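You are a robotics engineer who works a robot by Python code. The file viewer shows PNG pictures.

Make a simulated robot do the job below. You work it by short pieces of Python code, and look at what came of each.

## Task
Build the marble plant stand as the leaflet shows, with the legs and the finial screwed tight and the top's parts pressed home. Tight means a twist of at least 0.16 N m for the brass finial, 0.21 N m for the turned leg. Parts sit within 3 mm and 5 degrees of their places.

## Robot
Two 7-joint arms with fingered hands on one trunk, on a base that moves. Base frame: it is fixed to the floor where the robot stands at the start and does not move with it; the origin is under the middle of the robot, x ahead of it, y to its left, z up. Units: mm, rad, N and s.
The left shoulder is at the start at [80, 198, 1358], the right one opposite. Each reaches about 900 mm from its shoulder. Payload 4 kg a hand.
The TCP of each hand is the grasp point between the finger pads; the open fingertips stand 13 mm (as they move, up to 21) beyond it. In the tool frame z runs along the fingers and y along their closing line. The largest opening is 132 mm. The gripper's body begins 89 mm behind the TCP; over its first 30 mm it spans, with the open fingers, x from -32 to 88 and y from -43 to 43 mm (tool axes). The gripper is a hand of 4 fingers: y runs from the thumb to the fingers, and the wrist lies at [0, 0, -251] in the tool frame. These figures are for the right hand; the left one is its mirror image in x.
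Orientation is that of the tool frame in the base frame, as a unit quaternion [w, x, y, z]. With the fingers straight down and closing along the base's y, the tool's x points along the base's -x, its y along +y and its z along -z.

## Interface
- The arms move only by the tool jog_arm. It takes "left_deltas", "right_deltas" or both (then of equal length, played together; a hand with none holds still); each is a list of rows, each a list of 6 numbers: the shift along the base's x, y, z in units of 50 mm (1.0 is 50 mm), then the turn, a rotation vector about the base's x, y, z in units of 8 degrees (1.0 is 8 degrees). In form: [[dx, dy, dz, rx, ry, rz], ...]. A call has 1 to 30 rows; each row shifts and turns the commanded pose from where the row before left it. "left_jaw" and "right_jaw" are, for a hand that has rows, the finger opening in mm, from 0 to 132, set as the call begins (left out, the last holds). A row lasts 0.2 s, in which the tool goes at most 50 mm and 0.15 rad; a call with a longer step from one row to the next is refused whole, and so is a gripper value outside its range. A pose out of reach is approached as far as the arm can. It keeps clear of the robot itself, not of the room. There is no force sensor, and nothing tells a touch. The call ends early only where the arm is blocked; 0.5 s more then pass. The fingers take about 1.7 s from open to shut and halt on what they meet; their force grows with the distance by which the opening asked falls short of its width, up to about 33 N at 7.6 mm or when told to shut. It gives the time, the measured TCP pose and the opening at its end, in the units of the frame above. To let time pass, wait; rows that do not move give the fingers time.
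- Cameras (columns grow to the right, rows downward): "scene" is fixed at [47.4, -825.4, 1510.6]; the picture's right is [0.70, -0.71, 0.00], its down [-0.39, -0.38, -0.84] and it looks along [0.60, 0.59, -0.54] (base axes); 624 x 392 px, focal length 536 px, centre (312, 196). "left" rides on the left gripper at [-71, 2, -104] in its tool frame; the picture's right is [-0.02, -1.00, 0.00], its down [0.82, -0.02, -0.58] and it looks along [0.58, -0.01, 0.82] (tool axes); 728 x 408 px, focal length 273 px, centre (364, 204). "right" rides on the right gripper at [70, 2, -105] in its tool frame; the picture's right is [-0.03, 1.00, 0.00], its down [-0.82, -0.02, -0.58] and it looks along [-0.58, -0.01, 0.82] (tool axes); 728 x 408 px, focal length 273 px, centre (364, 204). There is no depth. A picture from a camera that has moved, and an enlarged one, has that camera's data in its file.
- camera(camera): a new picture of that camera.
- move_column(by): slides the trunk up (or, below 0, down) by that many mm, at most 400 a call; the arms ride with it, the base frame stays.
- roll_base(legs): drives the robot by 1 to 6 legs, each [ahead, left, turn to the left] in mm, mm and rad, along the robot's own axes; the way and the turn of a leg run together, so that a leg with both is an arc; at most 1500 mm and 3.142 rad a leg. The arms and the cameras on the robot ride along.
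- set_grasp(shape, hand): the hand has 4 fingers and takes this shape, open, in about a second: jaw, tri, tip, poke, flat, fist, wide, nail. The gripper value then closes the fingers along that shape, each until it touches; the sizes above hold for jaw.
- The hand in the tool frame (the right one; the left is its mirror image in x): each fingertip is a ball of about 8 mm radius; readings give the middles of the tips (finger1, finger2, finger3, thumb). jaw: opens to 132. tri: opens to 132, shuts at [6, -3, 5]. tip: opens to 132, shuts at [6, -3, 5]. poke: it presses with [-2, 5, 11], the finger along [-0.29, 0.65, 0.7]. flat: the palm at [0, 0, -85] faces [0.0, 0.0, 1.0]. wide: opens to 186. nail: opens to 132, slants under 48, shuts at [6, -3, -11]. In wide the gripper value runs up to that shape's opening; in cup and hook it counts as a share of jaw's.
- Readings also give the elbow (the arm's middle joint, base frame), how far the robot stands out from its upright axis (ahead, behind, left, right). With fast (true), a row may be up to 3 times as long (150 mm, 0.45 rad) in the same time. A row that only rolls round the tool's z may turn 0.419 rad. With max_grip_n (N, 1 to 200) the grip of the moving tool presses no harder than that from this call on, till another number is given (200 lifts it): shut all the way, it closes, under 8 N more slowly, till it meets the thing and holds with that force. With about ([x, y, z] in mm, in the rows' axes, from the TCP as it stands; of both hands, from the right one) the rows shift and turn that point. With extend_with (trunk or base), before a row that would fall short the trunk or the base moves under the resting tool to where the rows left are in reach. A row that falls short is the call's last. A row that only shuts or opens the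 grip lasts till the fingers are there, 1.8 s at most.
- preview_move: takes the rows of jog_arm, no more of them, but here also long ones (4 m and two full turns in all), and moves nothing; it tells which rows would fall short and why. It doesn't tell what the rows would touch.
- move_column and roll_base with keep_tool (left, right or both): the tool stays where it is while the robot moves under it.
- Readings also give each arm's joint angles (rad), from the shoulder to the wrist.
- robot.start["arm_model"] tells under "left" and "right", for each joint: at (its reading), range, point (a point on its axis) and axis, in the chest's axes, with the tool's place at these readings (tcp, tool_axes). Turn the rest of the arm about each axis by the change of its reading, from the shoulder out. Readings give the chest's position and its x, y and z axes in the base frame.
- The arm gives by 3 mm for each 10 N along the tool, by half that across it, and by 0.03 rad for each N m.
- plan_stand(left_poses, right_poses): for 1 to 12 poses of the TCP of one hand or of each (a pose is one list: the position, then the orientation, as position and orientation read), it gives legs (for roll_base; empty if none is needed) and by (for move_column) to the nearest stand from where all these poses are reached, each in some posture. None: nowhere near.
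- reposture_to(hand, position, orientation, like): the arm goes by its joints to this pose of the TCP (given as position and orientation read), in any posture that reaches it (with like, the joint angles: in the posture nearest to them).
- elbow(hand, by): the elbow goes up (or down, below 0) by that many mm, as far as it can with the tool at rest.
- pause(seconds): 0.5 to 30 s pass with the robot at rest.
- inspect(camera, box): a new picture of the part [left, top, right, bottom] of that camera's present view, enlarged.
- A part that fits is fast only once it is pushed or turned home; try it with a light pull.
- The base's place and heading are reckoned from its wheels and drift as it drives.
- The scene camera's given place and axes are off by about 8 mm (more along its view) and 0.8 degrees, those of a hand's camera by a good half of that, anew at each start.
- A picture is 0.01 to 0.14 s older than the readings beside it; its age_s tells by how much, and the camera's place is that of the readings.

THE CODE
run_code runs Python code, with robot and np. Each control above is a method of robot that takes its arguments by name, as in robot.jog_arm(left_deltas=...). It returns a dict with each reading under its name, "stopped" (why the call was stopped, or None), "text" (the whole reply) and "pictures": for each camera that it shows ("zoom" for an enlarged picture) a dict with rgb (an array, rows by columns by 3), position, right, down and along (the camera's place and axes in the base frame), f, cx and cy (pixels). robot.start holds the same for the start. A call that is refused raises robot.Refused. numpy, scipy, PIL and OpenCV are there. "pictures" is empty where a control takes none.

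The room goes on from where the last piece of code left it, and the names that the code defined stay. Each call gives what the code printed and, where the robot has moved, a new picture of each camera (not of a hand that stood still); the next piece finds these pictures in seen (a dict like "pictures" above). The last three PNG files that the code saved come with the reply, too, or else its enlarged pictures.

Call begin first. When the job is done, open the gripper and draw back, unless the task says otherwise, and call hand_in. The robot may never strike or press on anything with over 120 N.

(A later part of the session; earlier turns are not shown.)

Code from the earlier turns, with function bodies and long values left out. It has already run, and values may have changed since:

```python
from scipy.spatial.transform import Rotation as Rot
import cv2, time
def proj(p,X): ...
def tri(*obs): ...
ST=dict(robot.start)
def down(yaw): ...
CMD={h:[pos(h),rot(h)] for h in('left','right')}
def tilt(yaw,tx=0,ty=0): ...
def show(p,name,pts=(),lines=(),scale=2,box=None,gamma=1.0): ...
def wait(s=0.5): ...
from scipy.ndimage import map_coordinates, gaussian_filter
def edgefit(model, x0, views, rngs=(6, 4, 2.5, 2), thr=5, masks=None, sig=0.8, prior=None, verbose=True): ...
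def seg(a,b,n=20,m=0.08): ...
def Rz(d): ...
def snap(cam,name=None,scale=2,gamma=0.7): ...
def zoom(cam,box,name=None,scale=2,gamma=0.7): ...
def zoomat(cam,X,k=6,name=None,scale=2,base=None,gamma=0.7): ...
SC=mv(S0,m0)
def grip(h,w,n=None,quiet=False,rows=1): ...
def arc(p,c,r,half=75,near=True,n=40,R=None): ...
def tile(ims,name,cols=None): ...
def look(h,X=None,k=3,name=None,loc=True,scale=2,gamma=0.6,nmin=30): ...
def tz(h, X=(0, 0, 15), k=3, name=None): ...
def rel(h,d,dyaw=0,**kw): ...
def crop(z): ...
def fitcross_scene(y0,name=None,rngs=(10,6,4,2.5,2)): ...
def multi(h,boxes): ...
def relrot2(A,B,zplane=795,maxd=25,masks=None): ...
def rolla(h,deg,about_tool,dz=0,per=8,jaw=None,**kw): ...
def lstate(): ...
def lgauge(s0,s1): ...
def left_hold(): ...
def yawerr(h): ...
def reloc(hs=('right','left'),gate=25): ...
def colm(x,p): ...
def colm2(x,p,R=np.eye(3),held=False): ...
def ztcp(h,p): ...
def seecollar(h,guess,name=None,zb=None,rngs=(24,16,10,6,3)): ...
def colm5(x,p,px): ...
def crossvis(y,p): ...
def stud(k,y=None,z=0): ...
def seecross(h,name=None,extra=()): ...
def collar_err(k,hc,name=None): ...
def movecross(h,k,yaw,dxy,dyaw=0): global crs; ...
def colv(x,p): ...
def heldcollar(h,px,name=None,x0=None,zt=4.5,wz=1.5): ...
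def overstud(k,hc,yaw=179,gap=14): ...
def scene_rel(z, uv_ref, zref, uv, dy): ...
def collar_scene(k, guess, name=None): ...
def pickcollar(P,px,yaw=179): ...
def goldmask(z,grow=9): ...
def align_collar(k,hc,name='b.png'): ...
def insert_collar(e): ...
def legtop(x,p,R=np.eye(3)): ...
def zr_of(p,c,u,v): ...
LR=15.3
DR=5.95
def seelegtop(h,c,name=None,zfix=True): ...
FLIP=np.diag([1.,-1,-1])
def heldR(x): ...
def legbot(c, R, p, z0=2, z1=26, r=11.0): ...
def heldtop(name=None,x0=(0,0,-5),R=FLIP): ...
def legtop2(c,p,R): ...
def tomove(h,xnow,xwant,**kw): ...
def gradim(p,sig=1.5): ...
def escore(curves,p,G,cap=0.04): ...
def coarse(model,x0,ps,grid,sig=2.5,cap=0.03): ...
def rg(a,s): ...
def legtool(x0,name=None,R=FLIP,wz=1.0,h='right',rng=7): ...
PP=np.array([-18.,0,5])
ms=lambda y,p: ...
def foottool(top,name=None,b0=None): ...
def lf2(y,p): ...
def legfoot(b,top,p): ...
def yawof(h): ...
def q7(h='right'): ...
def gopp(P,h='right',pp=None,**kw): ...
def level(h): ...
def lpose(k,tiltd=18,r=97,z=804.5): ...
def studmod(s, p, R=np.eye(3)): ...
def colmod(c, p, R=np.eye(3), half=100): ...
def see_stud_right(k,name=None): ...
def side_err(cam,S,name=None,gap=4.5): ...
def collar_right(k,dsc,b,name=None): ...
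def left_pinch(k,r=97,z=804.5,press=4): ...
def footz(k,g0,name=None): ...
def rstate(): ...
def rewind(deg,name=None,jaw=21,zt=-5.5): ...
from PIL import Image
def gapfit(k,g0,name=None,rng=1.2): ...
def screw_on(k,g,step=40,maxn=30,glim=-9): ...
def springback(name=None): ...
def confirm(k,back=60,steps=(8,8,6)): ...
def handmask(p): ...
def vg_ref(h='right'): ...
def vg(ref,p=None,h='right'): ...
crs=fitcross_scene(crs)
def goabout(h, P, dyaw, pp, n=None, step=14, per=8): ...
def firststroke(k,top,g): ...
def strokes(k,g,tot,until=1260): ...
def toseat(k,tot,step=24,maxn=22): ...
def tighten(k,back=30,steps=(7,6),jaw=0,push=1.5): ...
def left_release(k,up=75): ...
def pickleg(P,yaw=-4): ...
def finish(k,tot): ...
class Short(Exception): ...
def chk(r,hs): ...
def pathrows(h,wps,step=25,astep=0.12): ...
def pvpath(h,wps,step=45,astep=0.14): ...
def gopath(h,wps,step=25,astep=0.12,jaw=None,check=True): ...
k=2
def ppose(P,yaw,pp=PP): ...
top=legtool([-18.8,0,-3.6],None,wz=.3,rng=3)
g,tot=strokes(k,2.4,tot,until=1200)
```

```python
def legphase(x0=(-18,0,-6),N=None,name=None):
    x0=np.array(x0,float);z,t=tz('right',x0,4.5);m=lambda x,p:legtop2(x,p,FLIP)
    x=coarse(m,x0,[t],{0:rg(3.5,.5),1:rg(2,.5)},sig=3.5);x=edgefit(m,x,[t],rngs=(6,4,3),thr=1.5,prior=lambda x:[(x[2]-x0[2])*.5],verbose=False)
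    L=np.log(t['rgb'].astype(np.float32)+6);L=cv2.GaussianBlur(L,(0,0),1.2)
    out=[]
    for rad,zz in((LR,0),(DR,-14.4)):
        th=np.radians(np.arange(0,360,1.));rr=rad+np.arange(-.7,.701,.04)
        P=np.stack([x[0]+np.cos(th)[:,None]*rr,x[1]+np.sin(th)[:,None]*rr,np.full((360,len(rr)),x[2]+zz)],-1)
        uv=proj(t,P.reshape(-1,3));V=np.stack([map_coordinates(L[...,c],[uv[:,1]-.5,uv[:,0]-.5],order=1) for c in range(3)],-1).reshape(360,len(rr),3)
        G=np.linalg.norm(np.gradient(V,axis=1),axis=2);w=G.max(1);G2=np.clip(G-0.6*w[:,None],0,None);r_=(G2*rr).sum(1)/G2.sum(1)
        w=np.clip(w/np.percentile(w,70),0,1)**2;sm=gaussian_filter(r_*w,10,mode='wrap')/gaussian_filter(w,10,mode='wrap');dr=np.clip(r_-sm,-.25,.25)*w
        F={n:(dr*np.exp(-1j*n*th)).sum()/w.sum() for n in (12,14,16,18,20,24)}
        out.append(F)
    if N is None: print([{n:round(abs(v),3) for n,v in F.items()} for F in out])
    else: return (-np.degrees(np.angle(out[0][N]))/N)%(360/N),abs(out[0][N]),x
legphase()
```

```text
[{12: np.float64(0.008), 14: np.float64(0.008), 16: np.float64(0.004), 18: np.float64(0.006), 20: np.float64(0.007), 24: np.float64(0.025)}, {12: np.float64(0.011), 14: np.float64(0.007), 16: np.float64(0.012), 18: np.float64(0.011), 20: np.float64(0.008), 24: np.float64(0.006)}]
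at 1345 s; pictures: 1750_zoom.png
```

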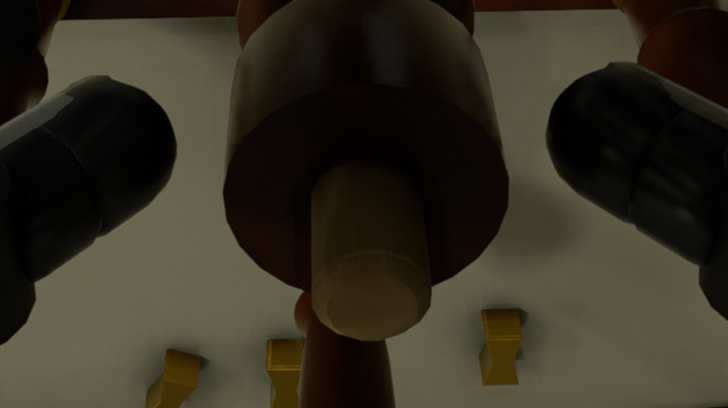

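```python
def tightlog(k,back=25,n=6,step=5,push=1.5):
    x=rewind(back,jaw=0);wait(.5);rel('right',[0,0,-push],quiet=True)
    ph,a,x=legphase(x,24);y0=yawerr('right');turned=0;print('start',round(ph,1),round(a,3),y0)
    for i in range(n):
        rolla('right',step,PP,per=2.5);p2,a,x=legphase(x,24);d=(p2-ph+step/2+7.5)%15-7.5-step/2;ph=p2;turned+=step+d
        print((i+1)*step,'leg turned',round(turned,1),'slip',round(-d,1),'amp',round(a,3),'yawerr',yawerr('right'),'top',x.round(1))
        if abs(x[0]+18)>2.5: break
    ref=vg_ref();grip('right',42,quiet=True);wait(1.5);y2=yawerr('right')
    v,sd,n=vg(ref);print('free',y2,'visual',v,sd,n,'-> N m',round(-v[5]/30,3))
tightlog(k)
```

```text
fit [-17.32   0.22  -5.98] n 105 med 0.23
fit [-17.73  -0.17  -5.25] n 104 med 0.25
fit [-17.99  -0.54  -6.63] n 103 med 0.25
start 14.9 0.025 0.2
5 leg turned 2.0 slip 3.0 amp 0.024 yawerr 0.53 top [-18.1  -0.5  -7. ]
10 leg turned 6.9 slip 0.1 amp 0.026 yawerr 0.89 top [-18.1  -0.5  -7. ]
15 leg turned 11.1 slip 0.8 amp 0.026 yawerr 0.83 top [-18.1  -0.6  -7.1]
20 leg turned 16.0 slip 0.1 amp 0.022 yawerr 0.43 top [-18.2  -0.6  -7.3]
25 leg turned 21.0 slip -0.1 amp 0.025 yawerr 1.07 top [-18.1  -0.5  -7.2]
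30 leg turned 25.6 slip 0.5 amp 0.027 yawerr 1.03 top [-18.1  -0.4  -7.2]
free 0.23 visual [ -0.18  -0.29  -0.18  -0.72   1.38 -10.4 ] 0.19607780688803733 127 -> N m 0.347
at 1367 s; pictures: scene, right, 1771_zoom.png, 1773_zoom.png, 1775_zoom.png
```

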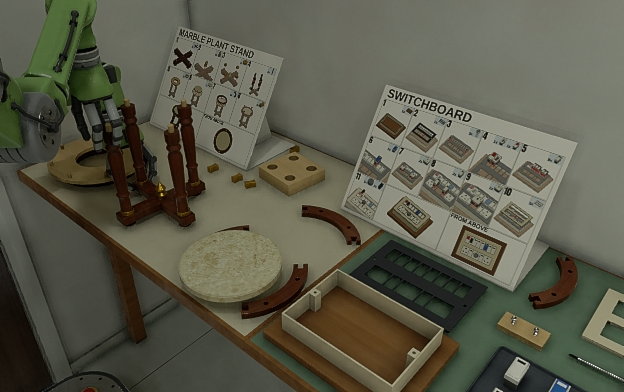

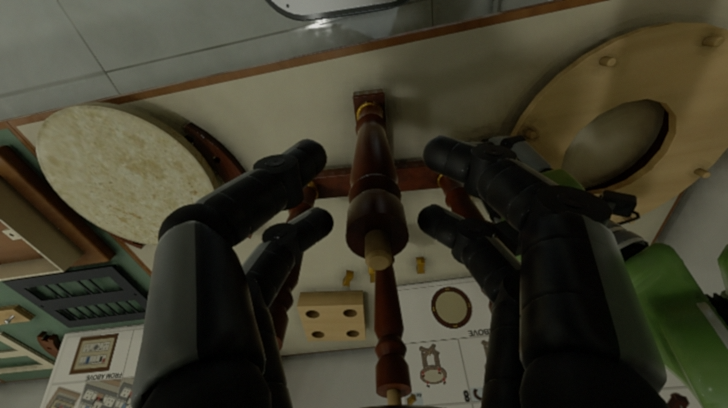

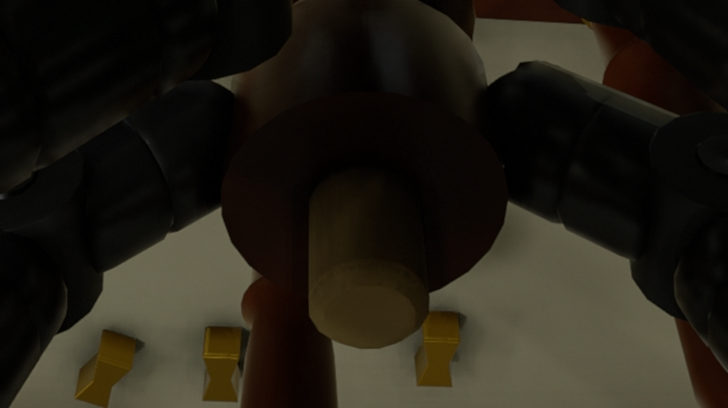

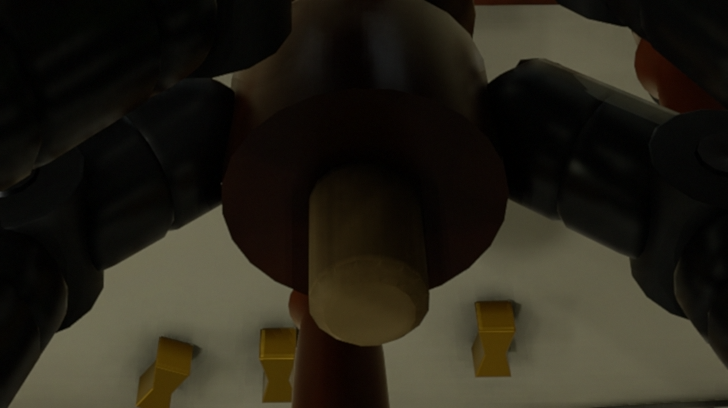

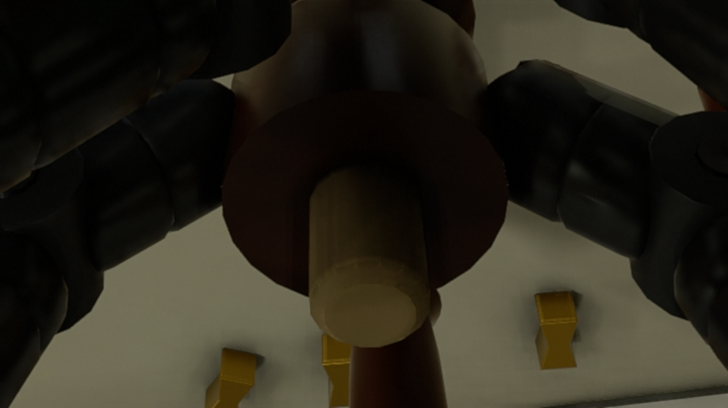

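```python
tightlog(k,back=25,n=3)
y=fitcross_scene(crs,'c.png')
```

```text
fit [-18.4    0.41  -7.63] n 103 med 0.26
fit [-17.59   0.01  -5.49] n 107 med 0.22
fit [-18.18  -0.11  -6.6 ] n 99 med 0.24
start 3.5 0.024 -0.28
5 leg turned 1.5 slip 3.5 amp 0.026 yawerr 0.55 top [-18.   -0.3  -7.2]
10 leg turned 4.7 slip 1.8 amp 0.027 yawerr 0.94 top [-18.1  -0.3  -7. ]
15 leg turned 9.9 slip -0.2 amp 0.024 yawerr 1.0 top [-18.   -0.2  -7.1]
free 0.43 visual [ -0.06  -0.33   0.46   0.52  -0.56 -11.06] 0.1296685404041926 258 -> N m 0.369
fit [551.28 144.95  -0.68] n 127 med 0.27
at 1385 s; pictures: scene, right, c.png
```

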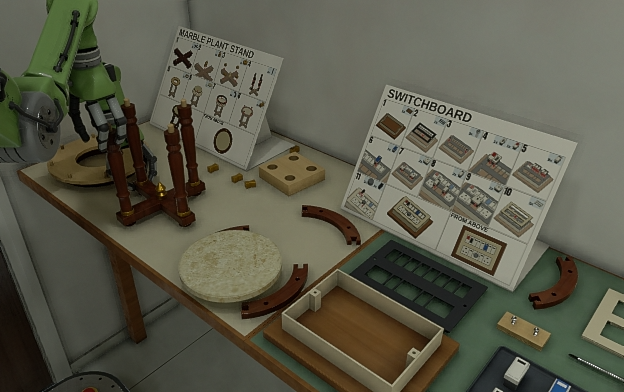

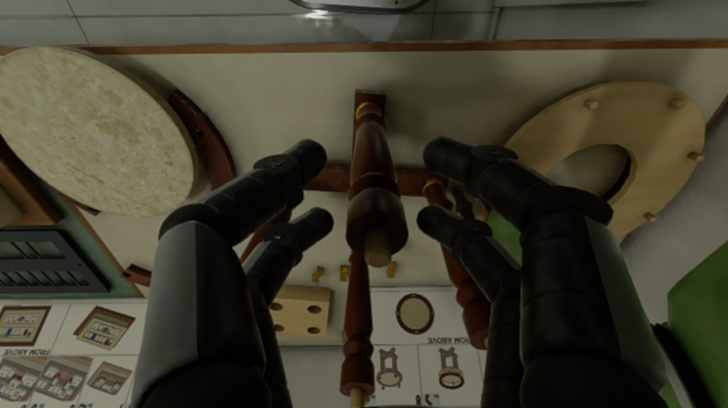

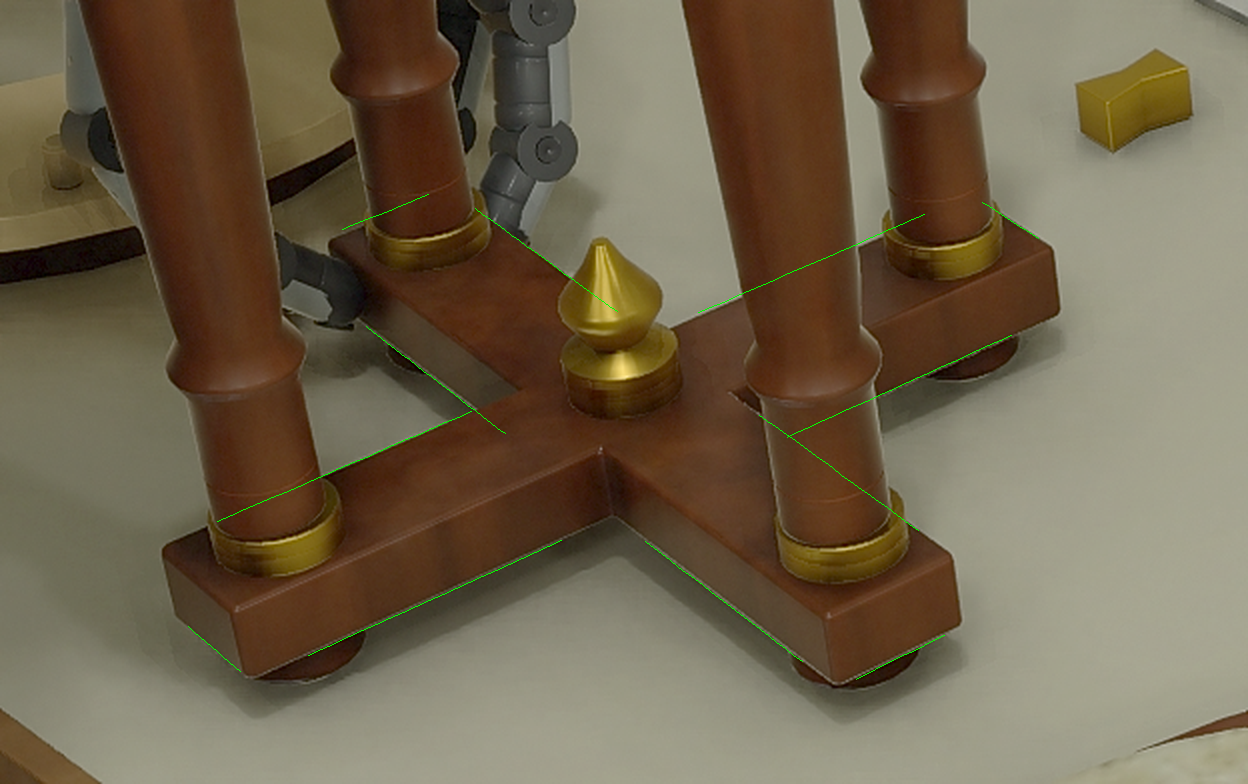

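```python
p0=CMD['right'][0]
gopath('right',[(p0+[0,0,42],None),(p0+[40,-10,50],None),([600,-40,1060],down(0))],step=15)
left_release(1)
y=fitcross_scene(crs);crs[:4]=y[:4];print(crs)
gopath('right',[([640,-170,960],down(0))],jaw=120)
pr=look('right',None,name='a.png');print(pr.get('inl'))
zoomat('scene',np.array([543,427,800]),3.5,'b.png',base=SC);
```

```text
every row is in reach
right pos [ 601.2   -42.65 1063.2 ] err [ 1.2  -2.65  3.2 ] rerr [-0.11 -0.    0.19] w 41.9 q [-0.11 -0.51  1.54  0.95  2.08  2.6   0.61]
left pos [553.81 290.6  881.6 ] err [-0.86 -1.18  1.8 ] rerr [-0.16 -0.33 -0.08] w 55.4 q [ 0.18 -0.24  0.41  1.56  2.66  2.23 -0.94]
fit [551.   145.03  -0.58] n 113 med 0.26
[551.   145.03 811.5   -0.58 107.    16.5 ]
every row is in reach
right pos [ 642.61 -169.82  964.6 ] err [2.61 0.18 4.6 ] rerr [-0.11 -0.    0.19] w 121.6 q [ 0.2  -0.22  1.12  0.88  2.35  2.23  0.57]
166
at 1398 s; pictures: scene, right, left, a.png, b.png
```

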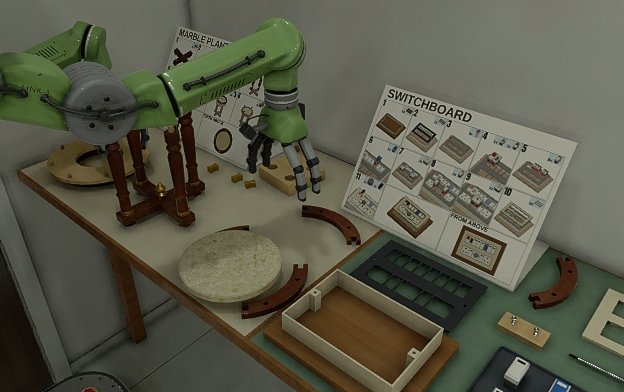

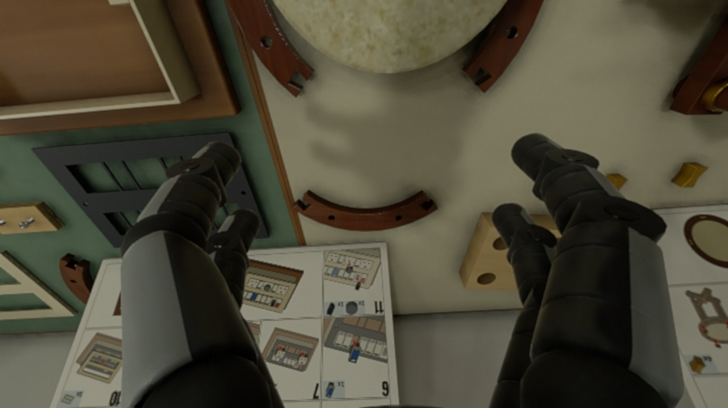

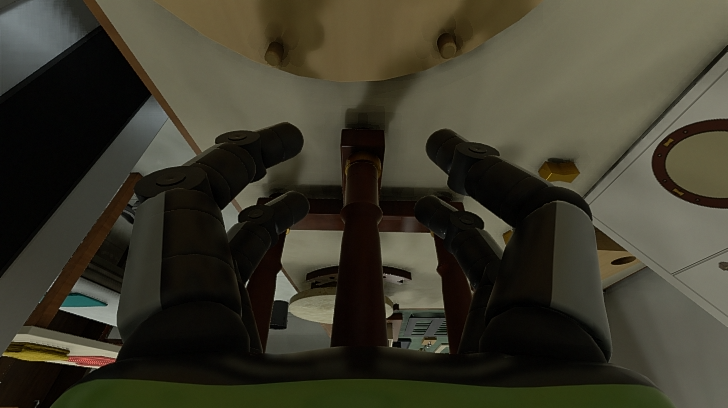

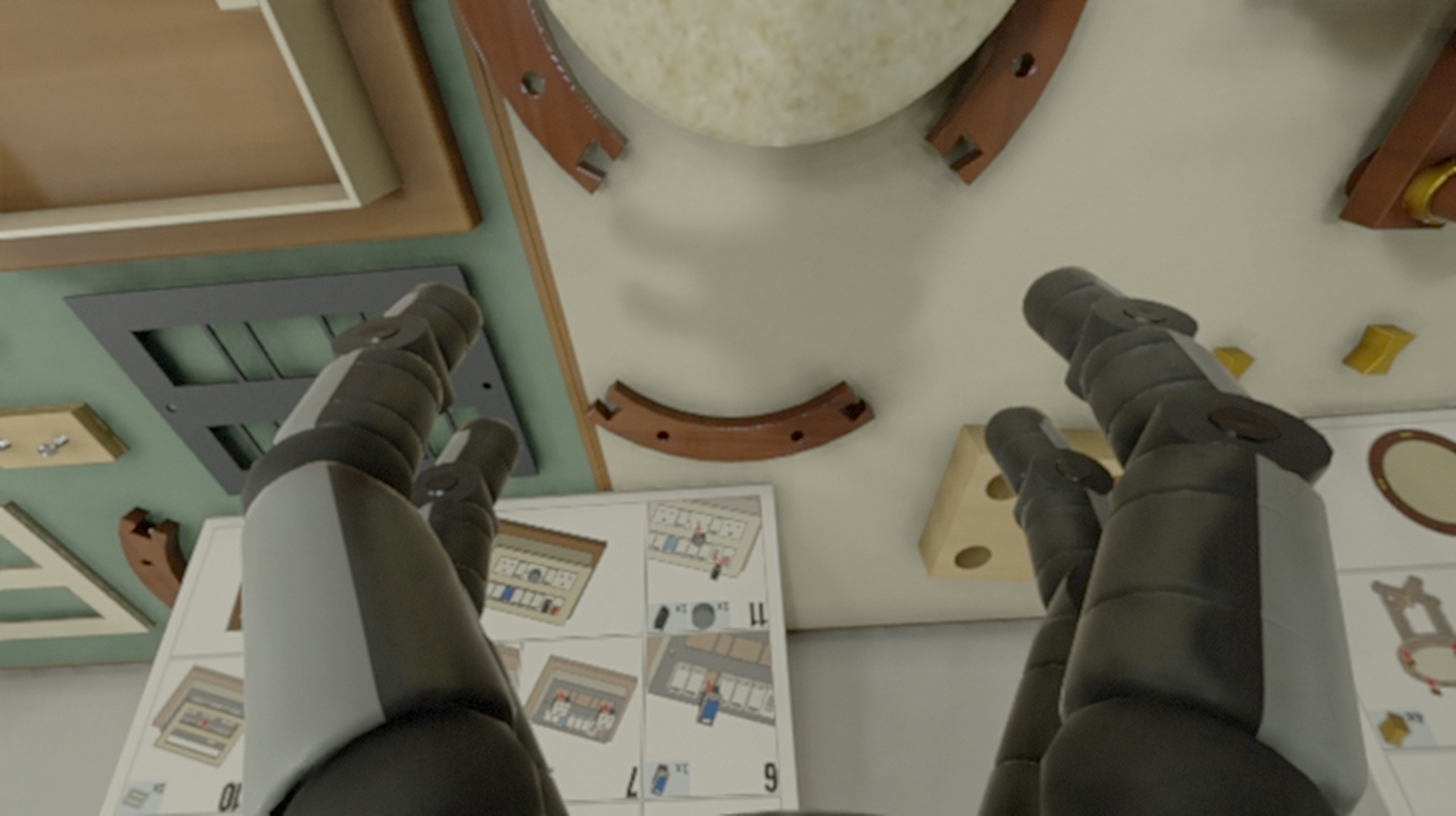

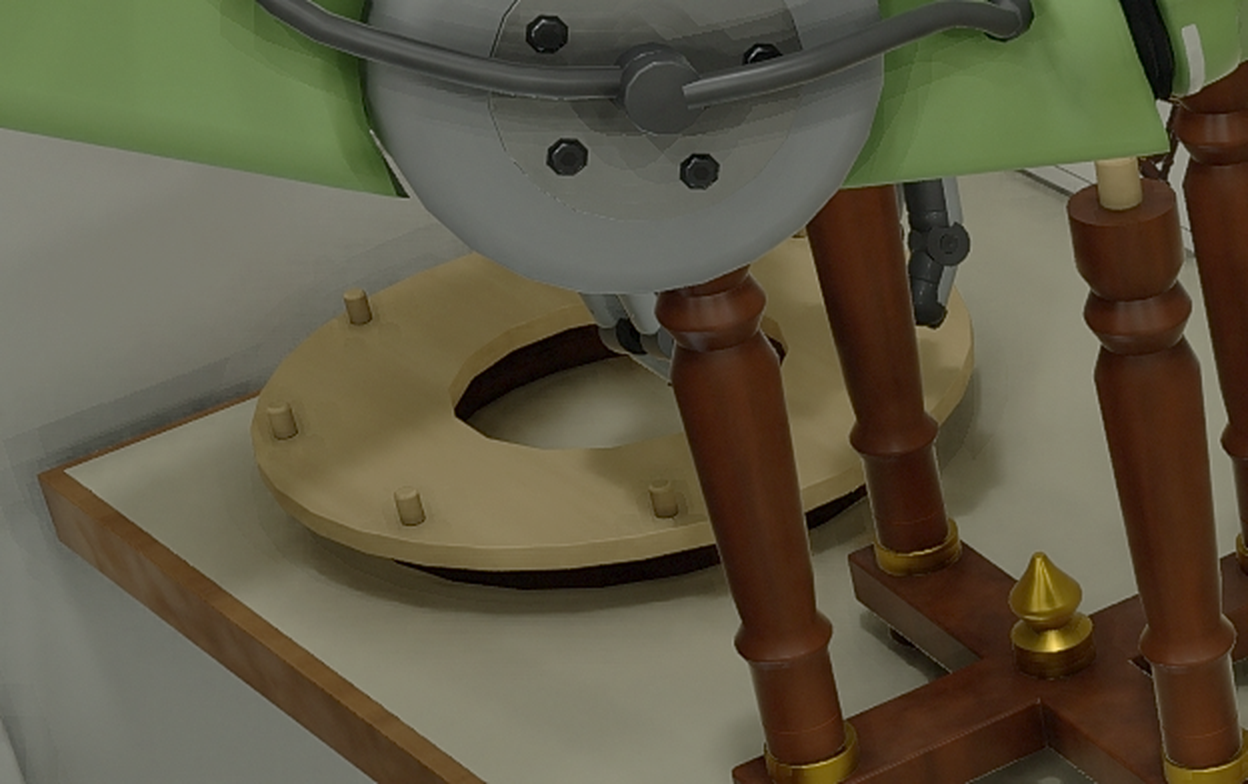

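```python
z1=look('right',np.array([755,-195,790]),3.2,'a.png')
z2=zoomat('scene',np.array([755,-195,790]),5,'b.png',base=SC)
gopath('left',[([560,400,900],tilt(135)),([575,430,960],down(179))],jaw=110)
pl_=look('left',None,name='c.png');print(pl_.get('inl'),ST['left_elbow'],ST['right_elbow'])
```

```text
every row is in reach
left pos [575.06 429.97 963.  ] err [ 0.06 -0.03  3.  ] rerr [ 0.11 -0.12 -0.3 ] w 108.2 q [ 0.33 -0.16  0.56  1.6   2.05  2.63  0.13]
None [300.5, 330.1, 1120.6] [346.4, -107.8, 1187.5]
at 1402 s; pictures: scene, left, a.png, b.png, c.png
```

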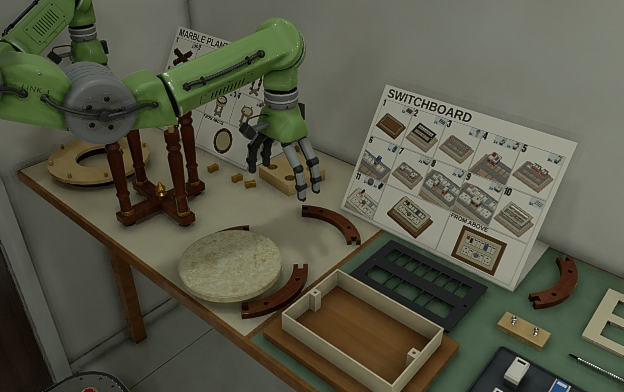

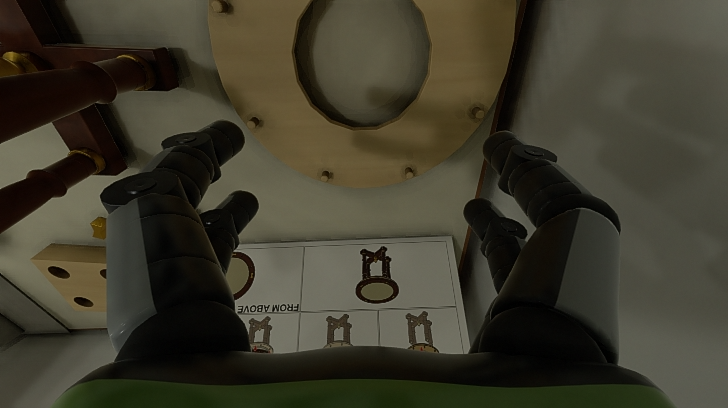

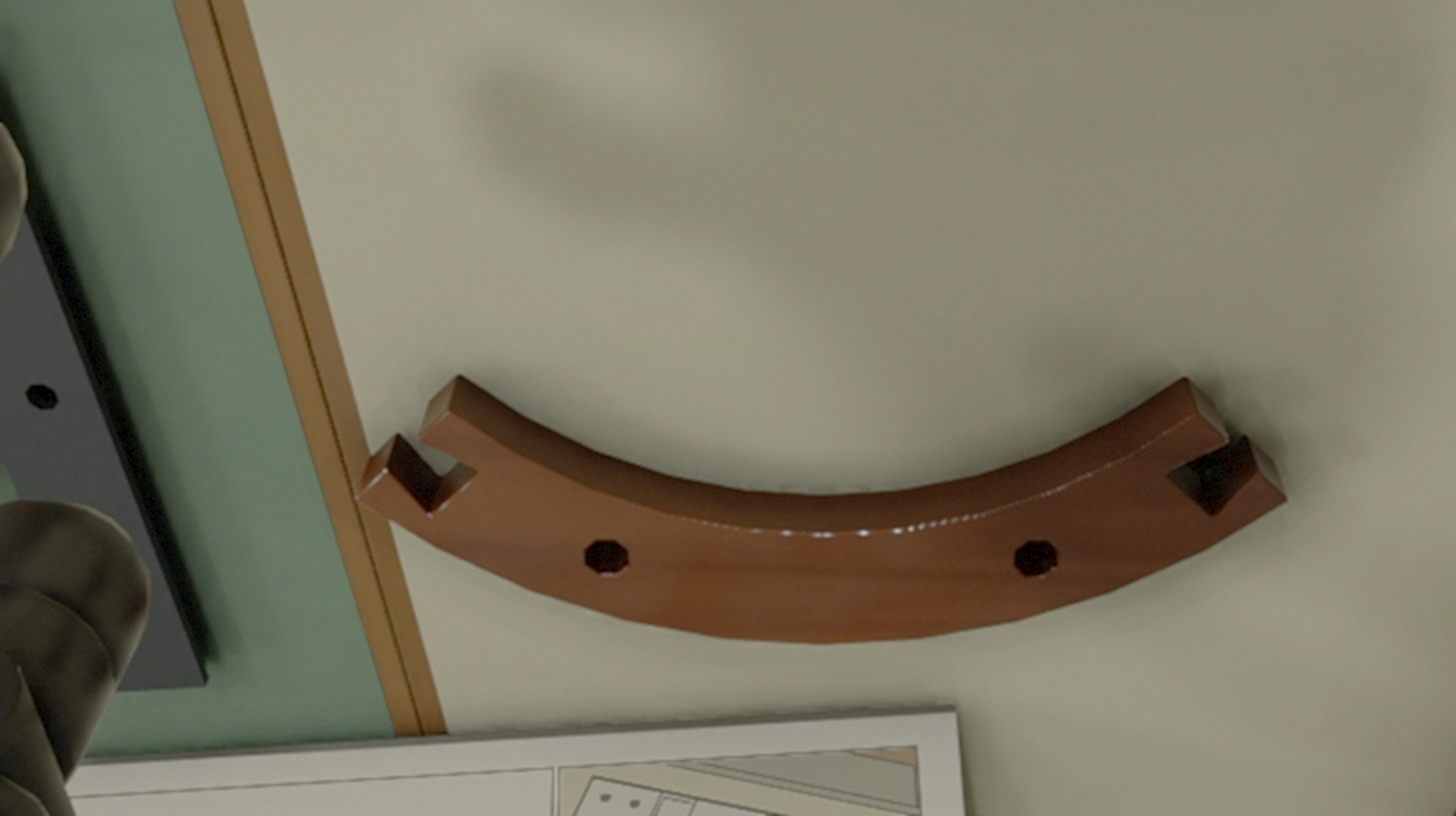

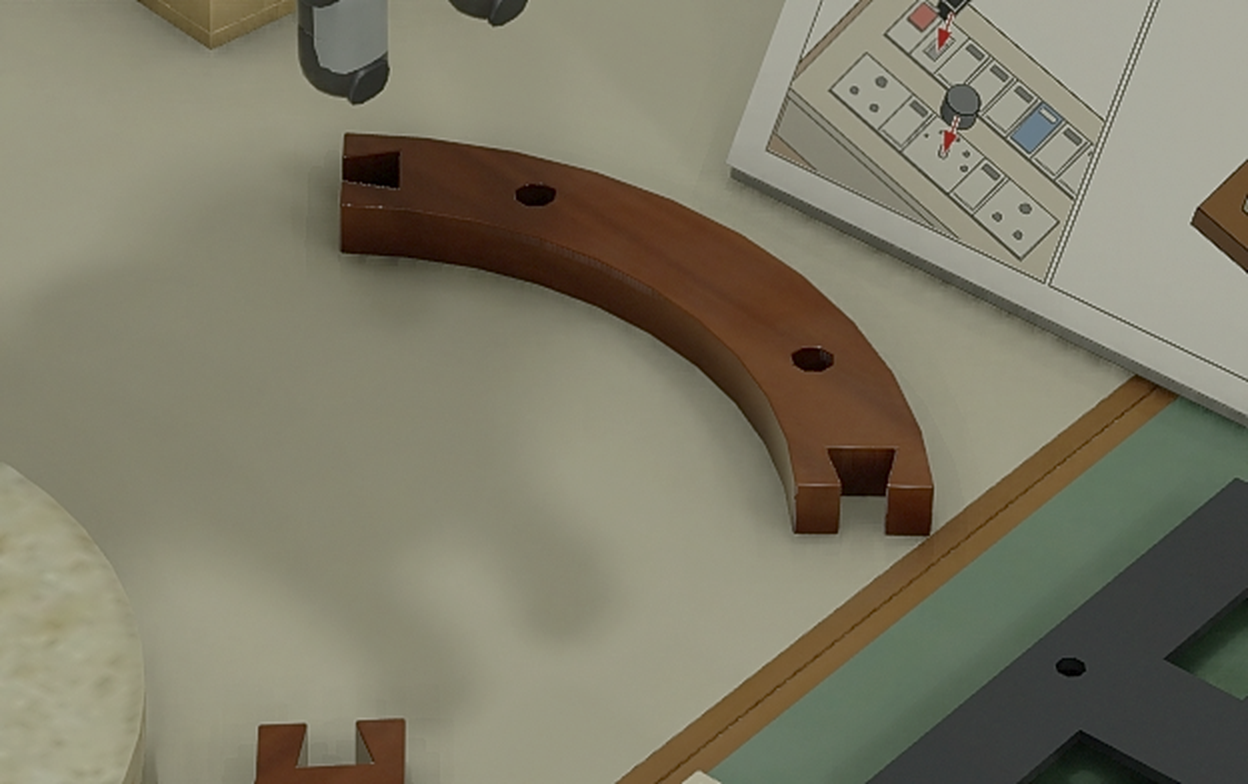

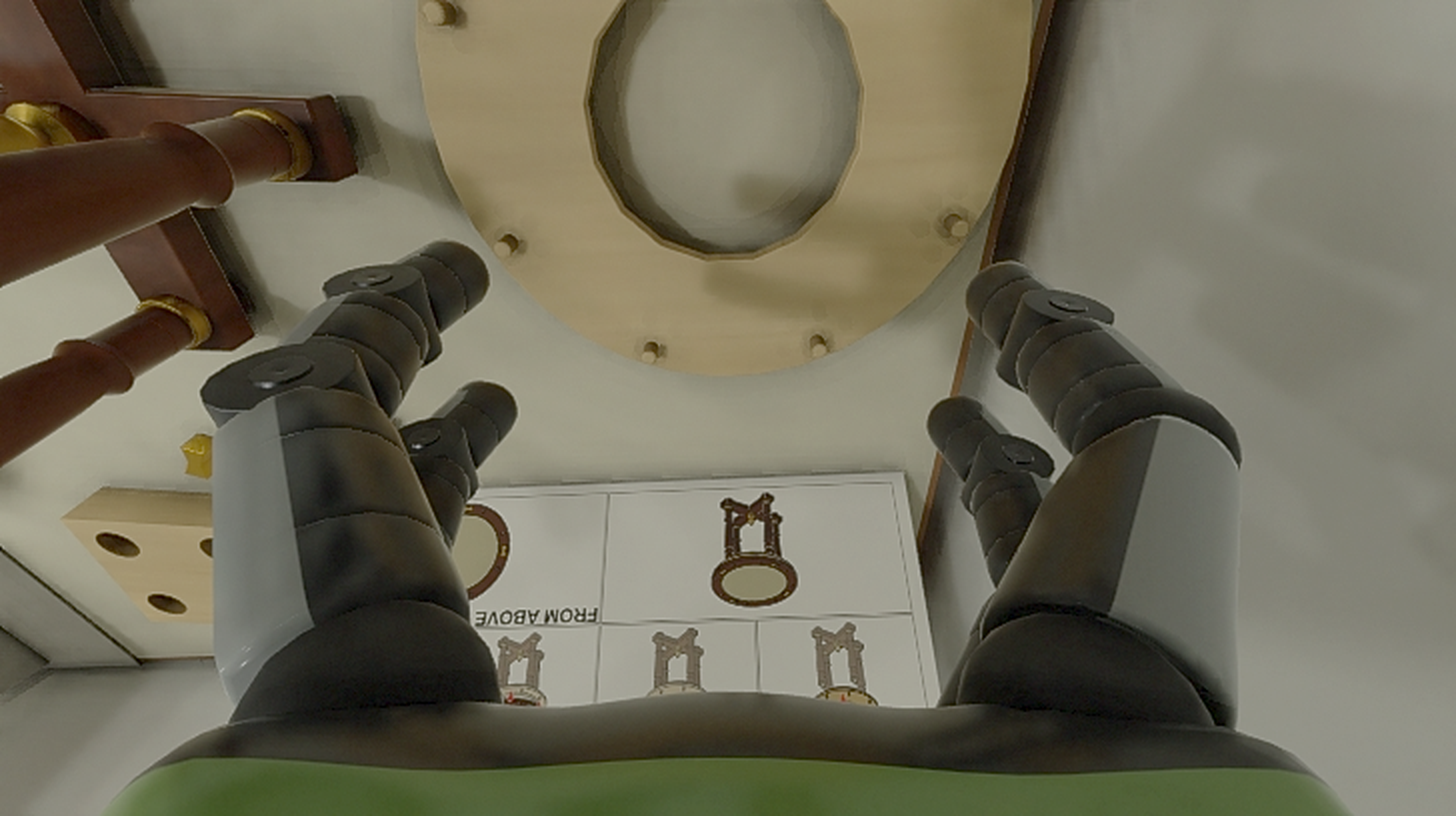

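```python
pts={'h1':((606,557),(812,358)),'h2':((1036,559),(535,194)),'iT1':((419,440),(796,486)),'oT1':((357,497),(932,486)),'iB1':((460,376),(795,532)),'iT2':((1228,440),(341,205)),'oT2':((1286,500),(346,134)),'iB2':((1186,378),(341,251)),
'n1i':((477,470),(828,448)),'n1o':((431,514),(895,448)),'m1i':((441,451),(838,486)),'m1o':((384,469),(887,486))}
Q={}
for n,(a,b_) in pts.items():
    Q[n],e_=tri((z1,a[0]/2,a[1]/2),(z2,b_[0]/2,b_[1]/2));print(n,Q[n],e_)
D=lambda a,b:round(np.linalg.norm((Q[a]-Q[b])[:2]),2)
print('holes',D('h1','h2'),'inner chord',D('iT1','iT2'),'outer chord',D('oT1','oT2'),'width',D('iT1','oT1'),D('iT2','oT2'),'notch',D('n1i','n1o'))
```

```text
h1 [ 786.98 -220.89  795.73] [0.66 0.66]
h2 [ 789.38 -134.98  795.44] [0.38 0.38]
iT1 [ 750.52 -251.13  800.56] [2.84 2.84]
oT1 [ 771.46 -268.19  795.29] [0.76 0.76]
iB1 [ 752.13 -247.49  782.08] [0.53 0.53]
iT2 [766.37 -96.92 785.62] [1.18 1.18]
oT2 [776.33 -86.73 794.7 ] [0.31 0.31]
iB2 [ 755.84 -105.98  781.56] [0.19 0.19]
n1i [ 765.63 -243.97  795.23] [0.78 0.78]
n1o [ 775.71 -254.3   795.49] [0.71 0.71]
m1i [ 762.35 -250.88  791.51] [0.26 0.26]
m1o [ 764.5  -261.66  795.63] [0.61 0.61]
holes 85.95 inner chord 155.03 outer chord 181.52 width 27.01 14.25 notch 14.44
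at 1402 s; pictures: none, as the robot has not moved
```

```python
gopath('right',[([620,-330,1080],down(0))])
RO,RI,RD,HA,PT=128.,57.5,114.3,22.1,8.
def ringR(x): return (Rot.from_rotvec(np.radians([x[4],x[5],0]))*Rot.from_euler('z',x[3],degrees=True)).as_matrix() if len(x)>4 else Rz(x[3])
def dowelpos(x,RD_=None,HA_=None):
    RD_=RD_ or RD;HA_=HA_ or HA;a=np.radians(np.array([45+90*k+s*HA_ for k in range(4) for s in(-1,1)]))
    return np.array(x[:3])+(ringR(x)@np.c_[RD_*np.cos(a),RD_*np.sin(a),0*a].T).T
def dowelm(c,R,p,r=3.95,h=10.):
    ax=R@[0,0,1];d=c-p['position'];n=np.cross(d,ax);n/=np.linalg.norm(n)
    return [seg(c+s*r*n+1*ax,c+s*r*n+(h-1.8)*ax,5,0) for s in(-1,1)]+[arc(p,c,r,70,n=7,R=R),arc(p,c+ax*(h-1.2),r-.1,60,near=False,n=6,R=R)]
def ringm(x,p,g=None,edges=True):
    R=ringR(x);c=np.array(x[:3]);g=g if g is not None else (RO,RI,RD,HA,10.,PT)
    out=sum([dowelm(d,R,p,h=g[4]) for d in dowelpos(x,g[2],g[3])],[])
    if edges: out+=[arc(p,c,g[0],88,near=False,n=50,R=R),arc(p,c-R@[0,0,g[5]],g[0],70,n=40,R=R),arc(p,c,g[1],70,n=20,R=R),arc(p,c-R@[0,0,g[5]],g[1],60,near=False,n=20,R=R)]
    return out
gopath('left',[([500,425,960],down(179))])
pl_=snap('left');zs=zoomat('scene',np.array([543,427,805]),4,None,base=SC)
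x0=np.array([543.3,427.4,811,3.6])
xs=coarse(lambda x,p:ringm(x,p),x0,[zs],{0:rg(4,1),1:rg(4,1),3:rg(2,.5)});xs=edgefit(lambda x,p:ringm(x,p),xs,[zs],rngs=(4,3,2),thr=3,prior=lambda x:[(x[2]-811)*2])
xl=coarse(lambda x,p:ringm(x,p),x0,[pl_],{0:rg(6,1),1:rg(6,1),3:rg(2,.5)},sig=1.2);xl=edgefit(lambda x,p:ringm(x,p),xl,[pl_],rngs=(4,3,2),thr=3,prior=lambda x:[(x[2]-811)*2])
show(zs,'a.png',lines=ringm(xs,zs),gamma=.6);show(pl_,'b.png',lines=ringm(xl,pl_),gamma=.6)
```

```text
every row is in reach
right pos [ 621.14 -332.19 1084.5 ] err [ 1.14 -2.19  4.5 ] rerr [-0.   -0.    0.19] w 121.6 q [ 0.56 -0.03  1.39  0.58  2.14  2.52  0.  ]
every row is in reach
left pos [499.48 423.72 959.8 ] err [-0.52 -1.28 -0.2 ] rerr [ 0.23 -0.12 -0.19] w 108.2 q [ 0.39 -0.4   0.59  1.83  2.02  2.67  0.03]
fit [545.16 433.16 806.45   3.54] n 207 med 0.45
fit [545.66 429.7  810.69   2.86] n 228 med 0.45
at 1406 s; pictures: scene, right, left, a.png, b.png
```

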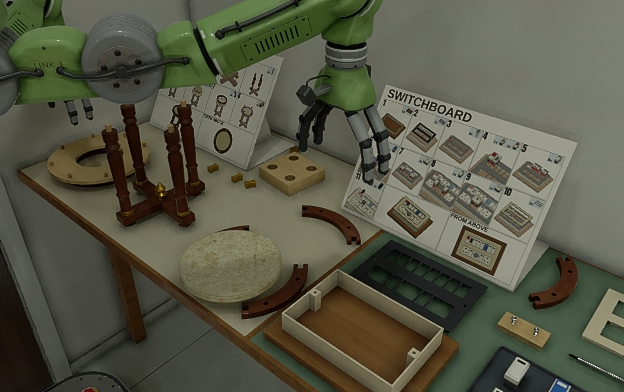

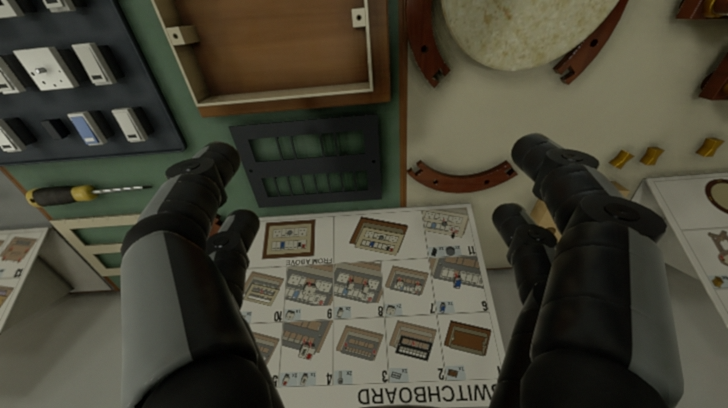

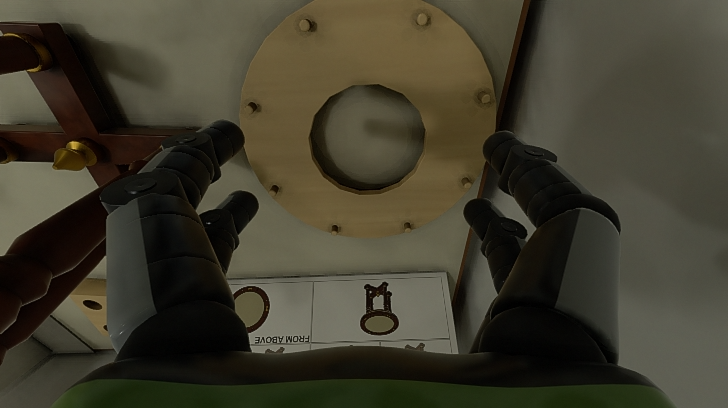

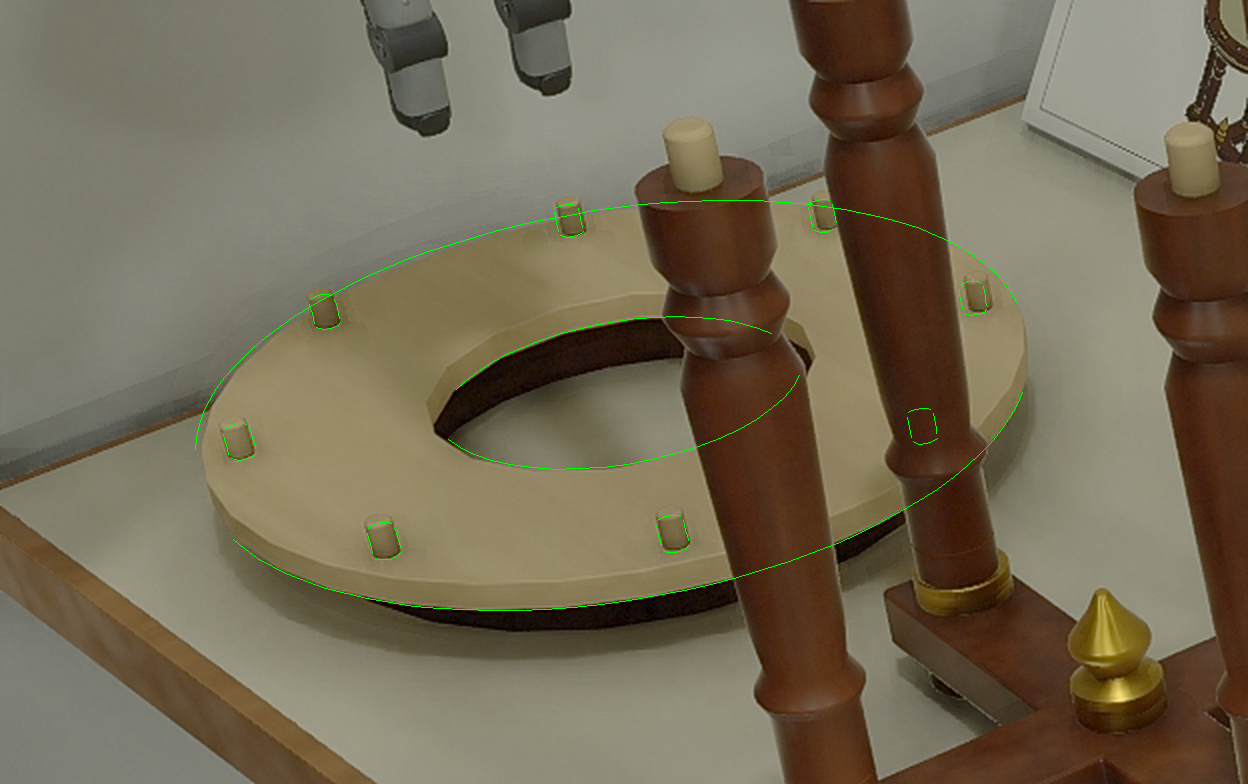

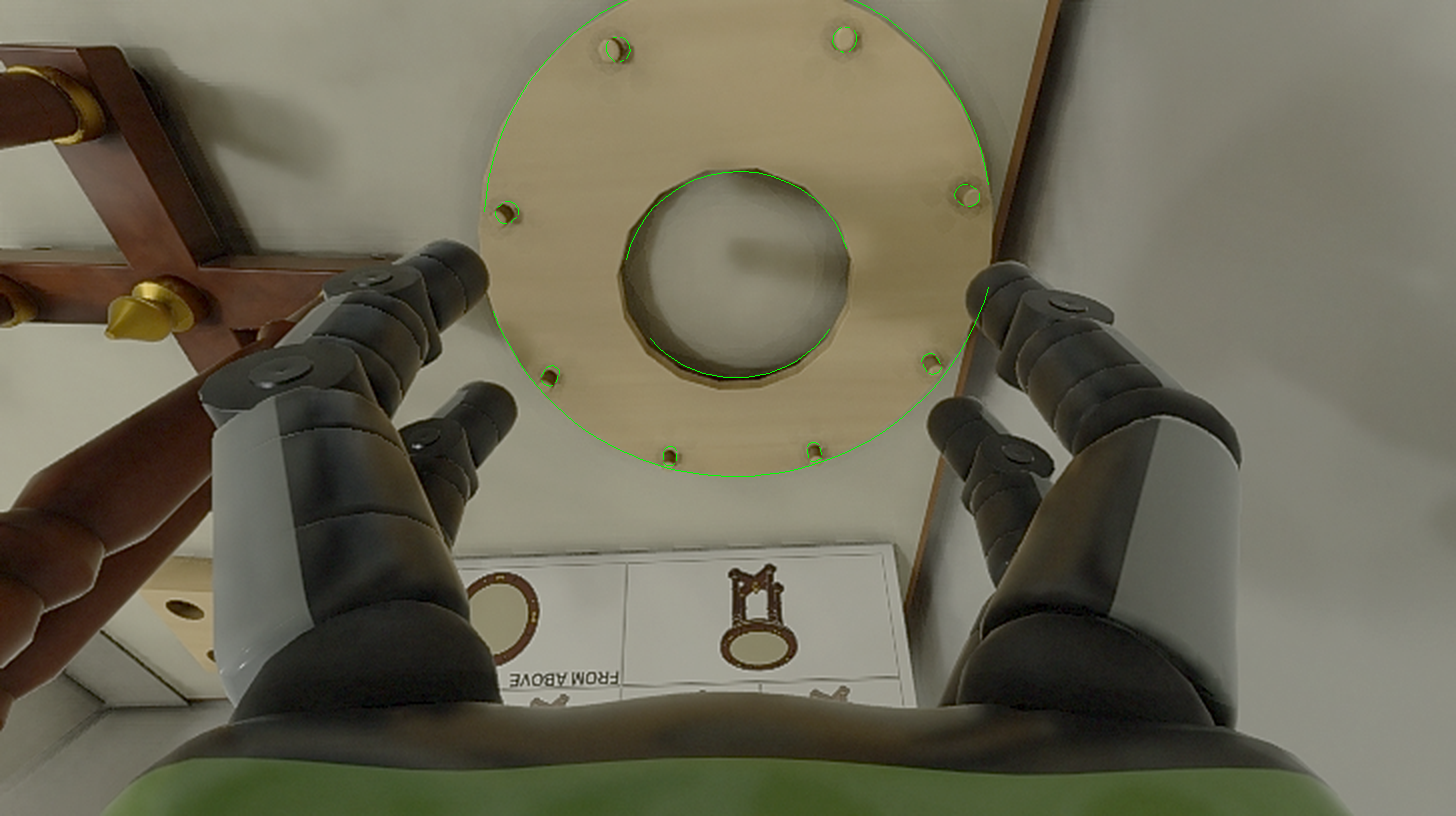

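```python
tiles=[zoom('left',b_) for b_ in([230,0,440,118],[360,0,570,118],[210,90,420,208],[360,80,570,198],[270,150,480,268])]
zs=zoomat('scene',np.array([520,400,805]),5,None,base=SC);zs2=zoomat('scene',np.array([560,460,805]),5,None,base=SC)
def ringg(x,p):
    c=np.array(x[:4]) if p['cam']=='left' else np.r_[x[0]+x[4],x[1]+x[5],x[2]+x[6],x[3]+x[7]]
    R=ringR(c);g=x[8:]
    out=sum([dowelm(d,R,p,h=g[4],r=g[6]) for d in dowelpos(c,g[2],g[3])],[]);c=c[:3]
    return out+[arc(p,c,g[0],88,near=False,n=50,R=R),arc(p,c-R@[0,0,g[5]],g[0],70,n=40,R=R),arc(p,c,g[1],70,n=20,R=R),arc(p,c-R@[0,0,g[5]],g[1],60,near=False,n=20,R=R),arc(p,c,g[1],60,near=False,n=20,R=R)]
x0=np.r_[xl[:4],-1.5,-1,0,.5,127.3,57.8,114.3,22.1,11,8,4]
xg=edgefit(ringg,x0,tiles+[zs,zs2],rngs=(8,6,4,3,2),thr=2.5,prior=lambda x:np.r_[(x[2]-810)*2,x[4:7]*1,(x[6]+x[2]-810)*2])
tile([show(t_,None,lines=ringg(xg,t_),gamma=.6,scale=1) for t_ in tiles+[zs]],'a.png',2).save('a.png') if False else None
ims=[show(t_,None,lines=ringg(xg,t_),gamma=.6,scale=1) for t_ in tiles[:4]];W,H=ims[0].size
im=Image.new('RGB',(2*W,2*H));[im.paste(i_,((n%2)*W,(n//2)*H)) for n,i_ in enumerate(ims)];im.save('a.png')
show(zs,'b.png',lines=ringg(xg,zs),gamma=.6);
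```

```text
fit [546.21 428.78 811.98   3.36  -2.    -0.04  -3.41   0.11 126.1   59.13 115.05  21.99   9.62   8.97   3.94] n 932 med 0.38
at 1406 s; pictures: a.png, b.png
```

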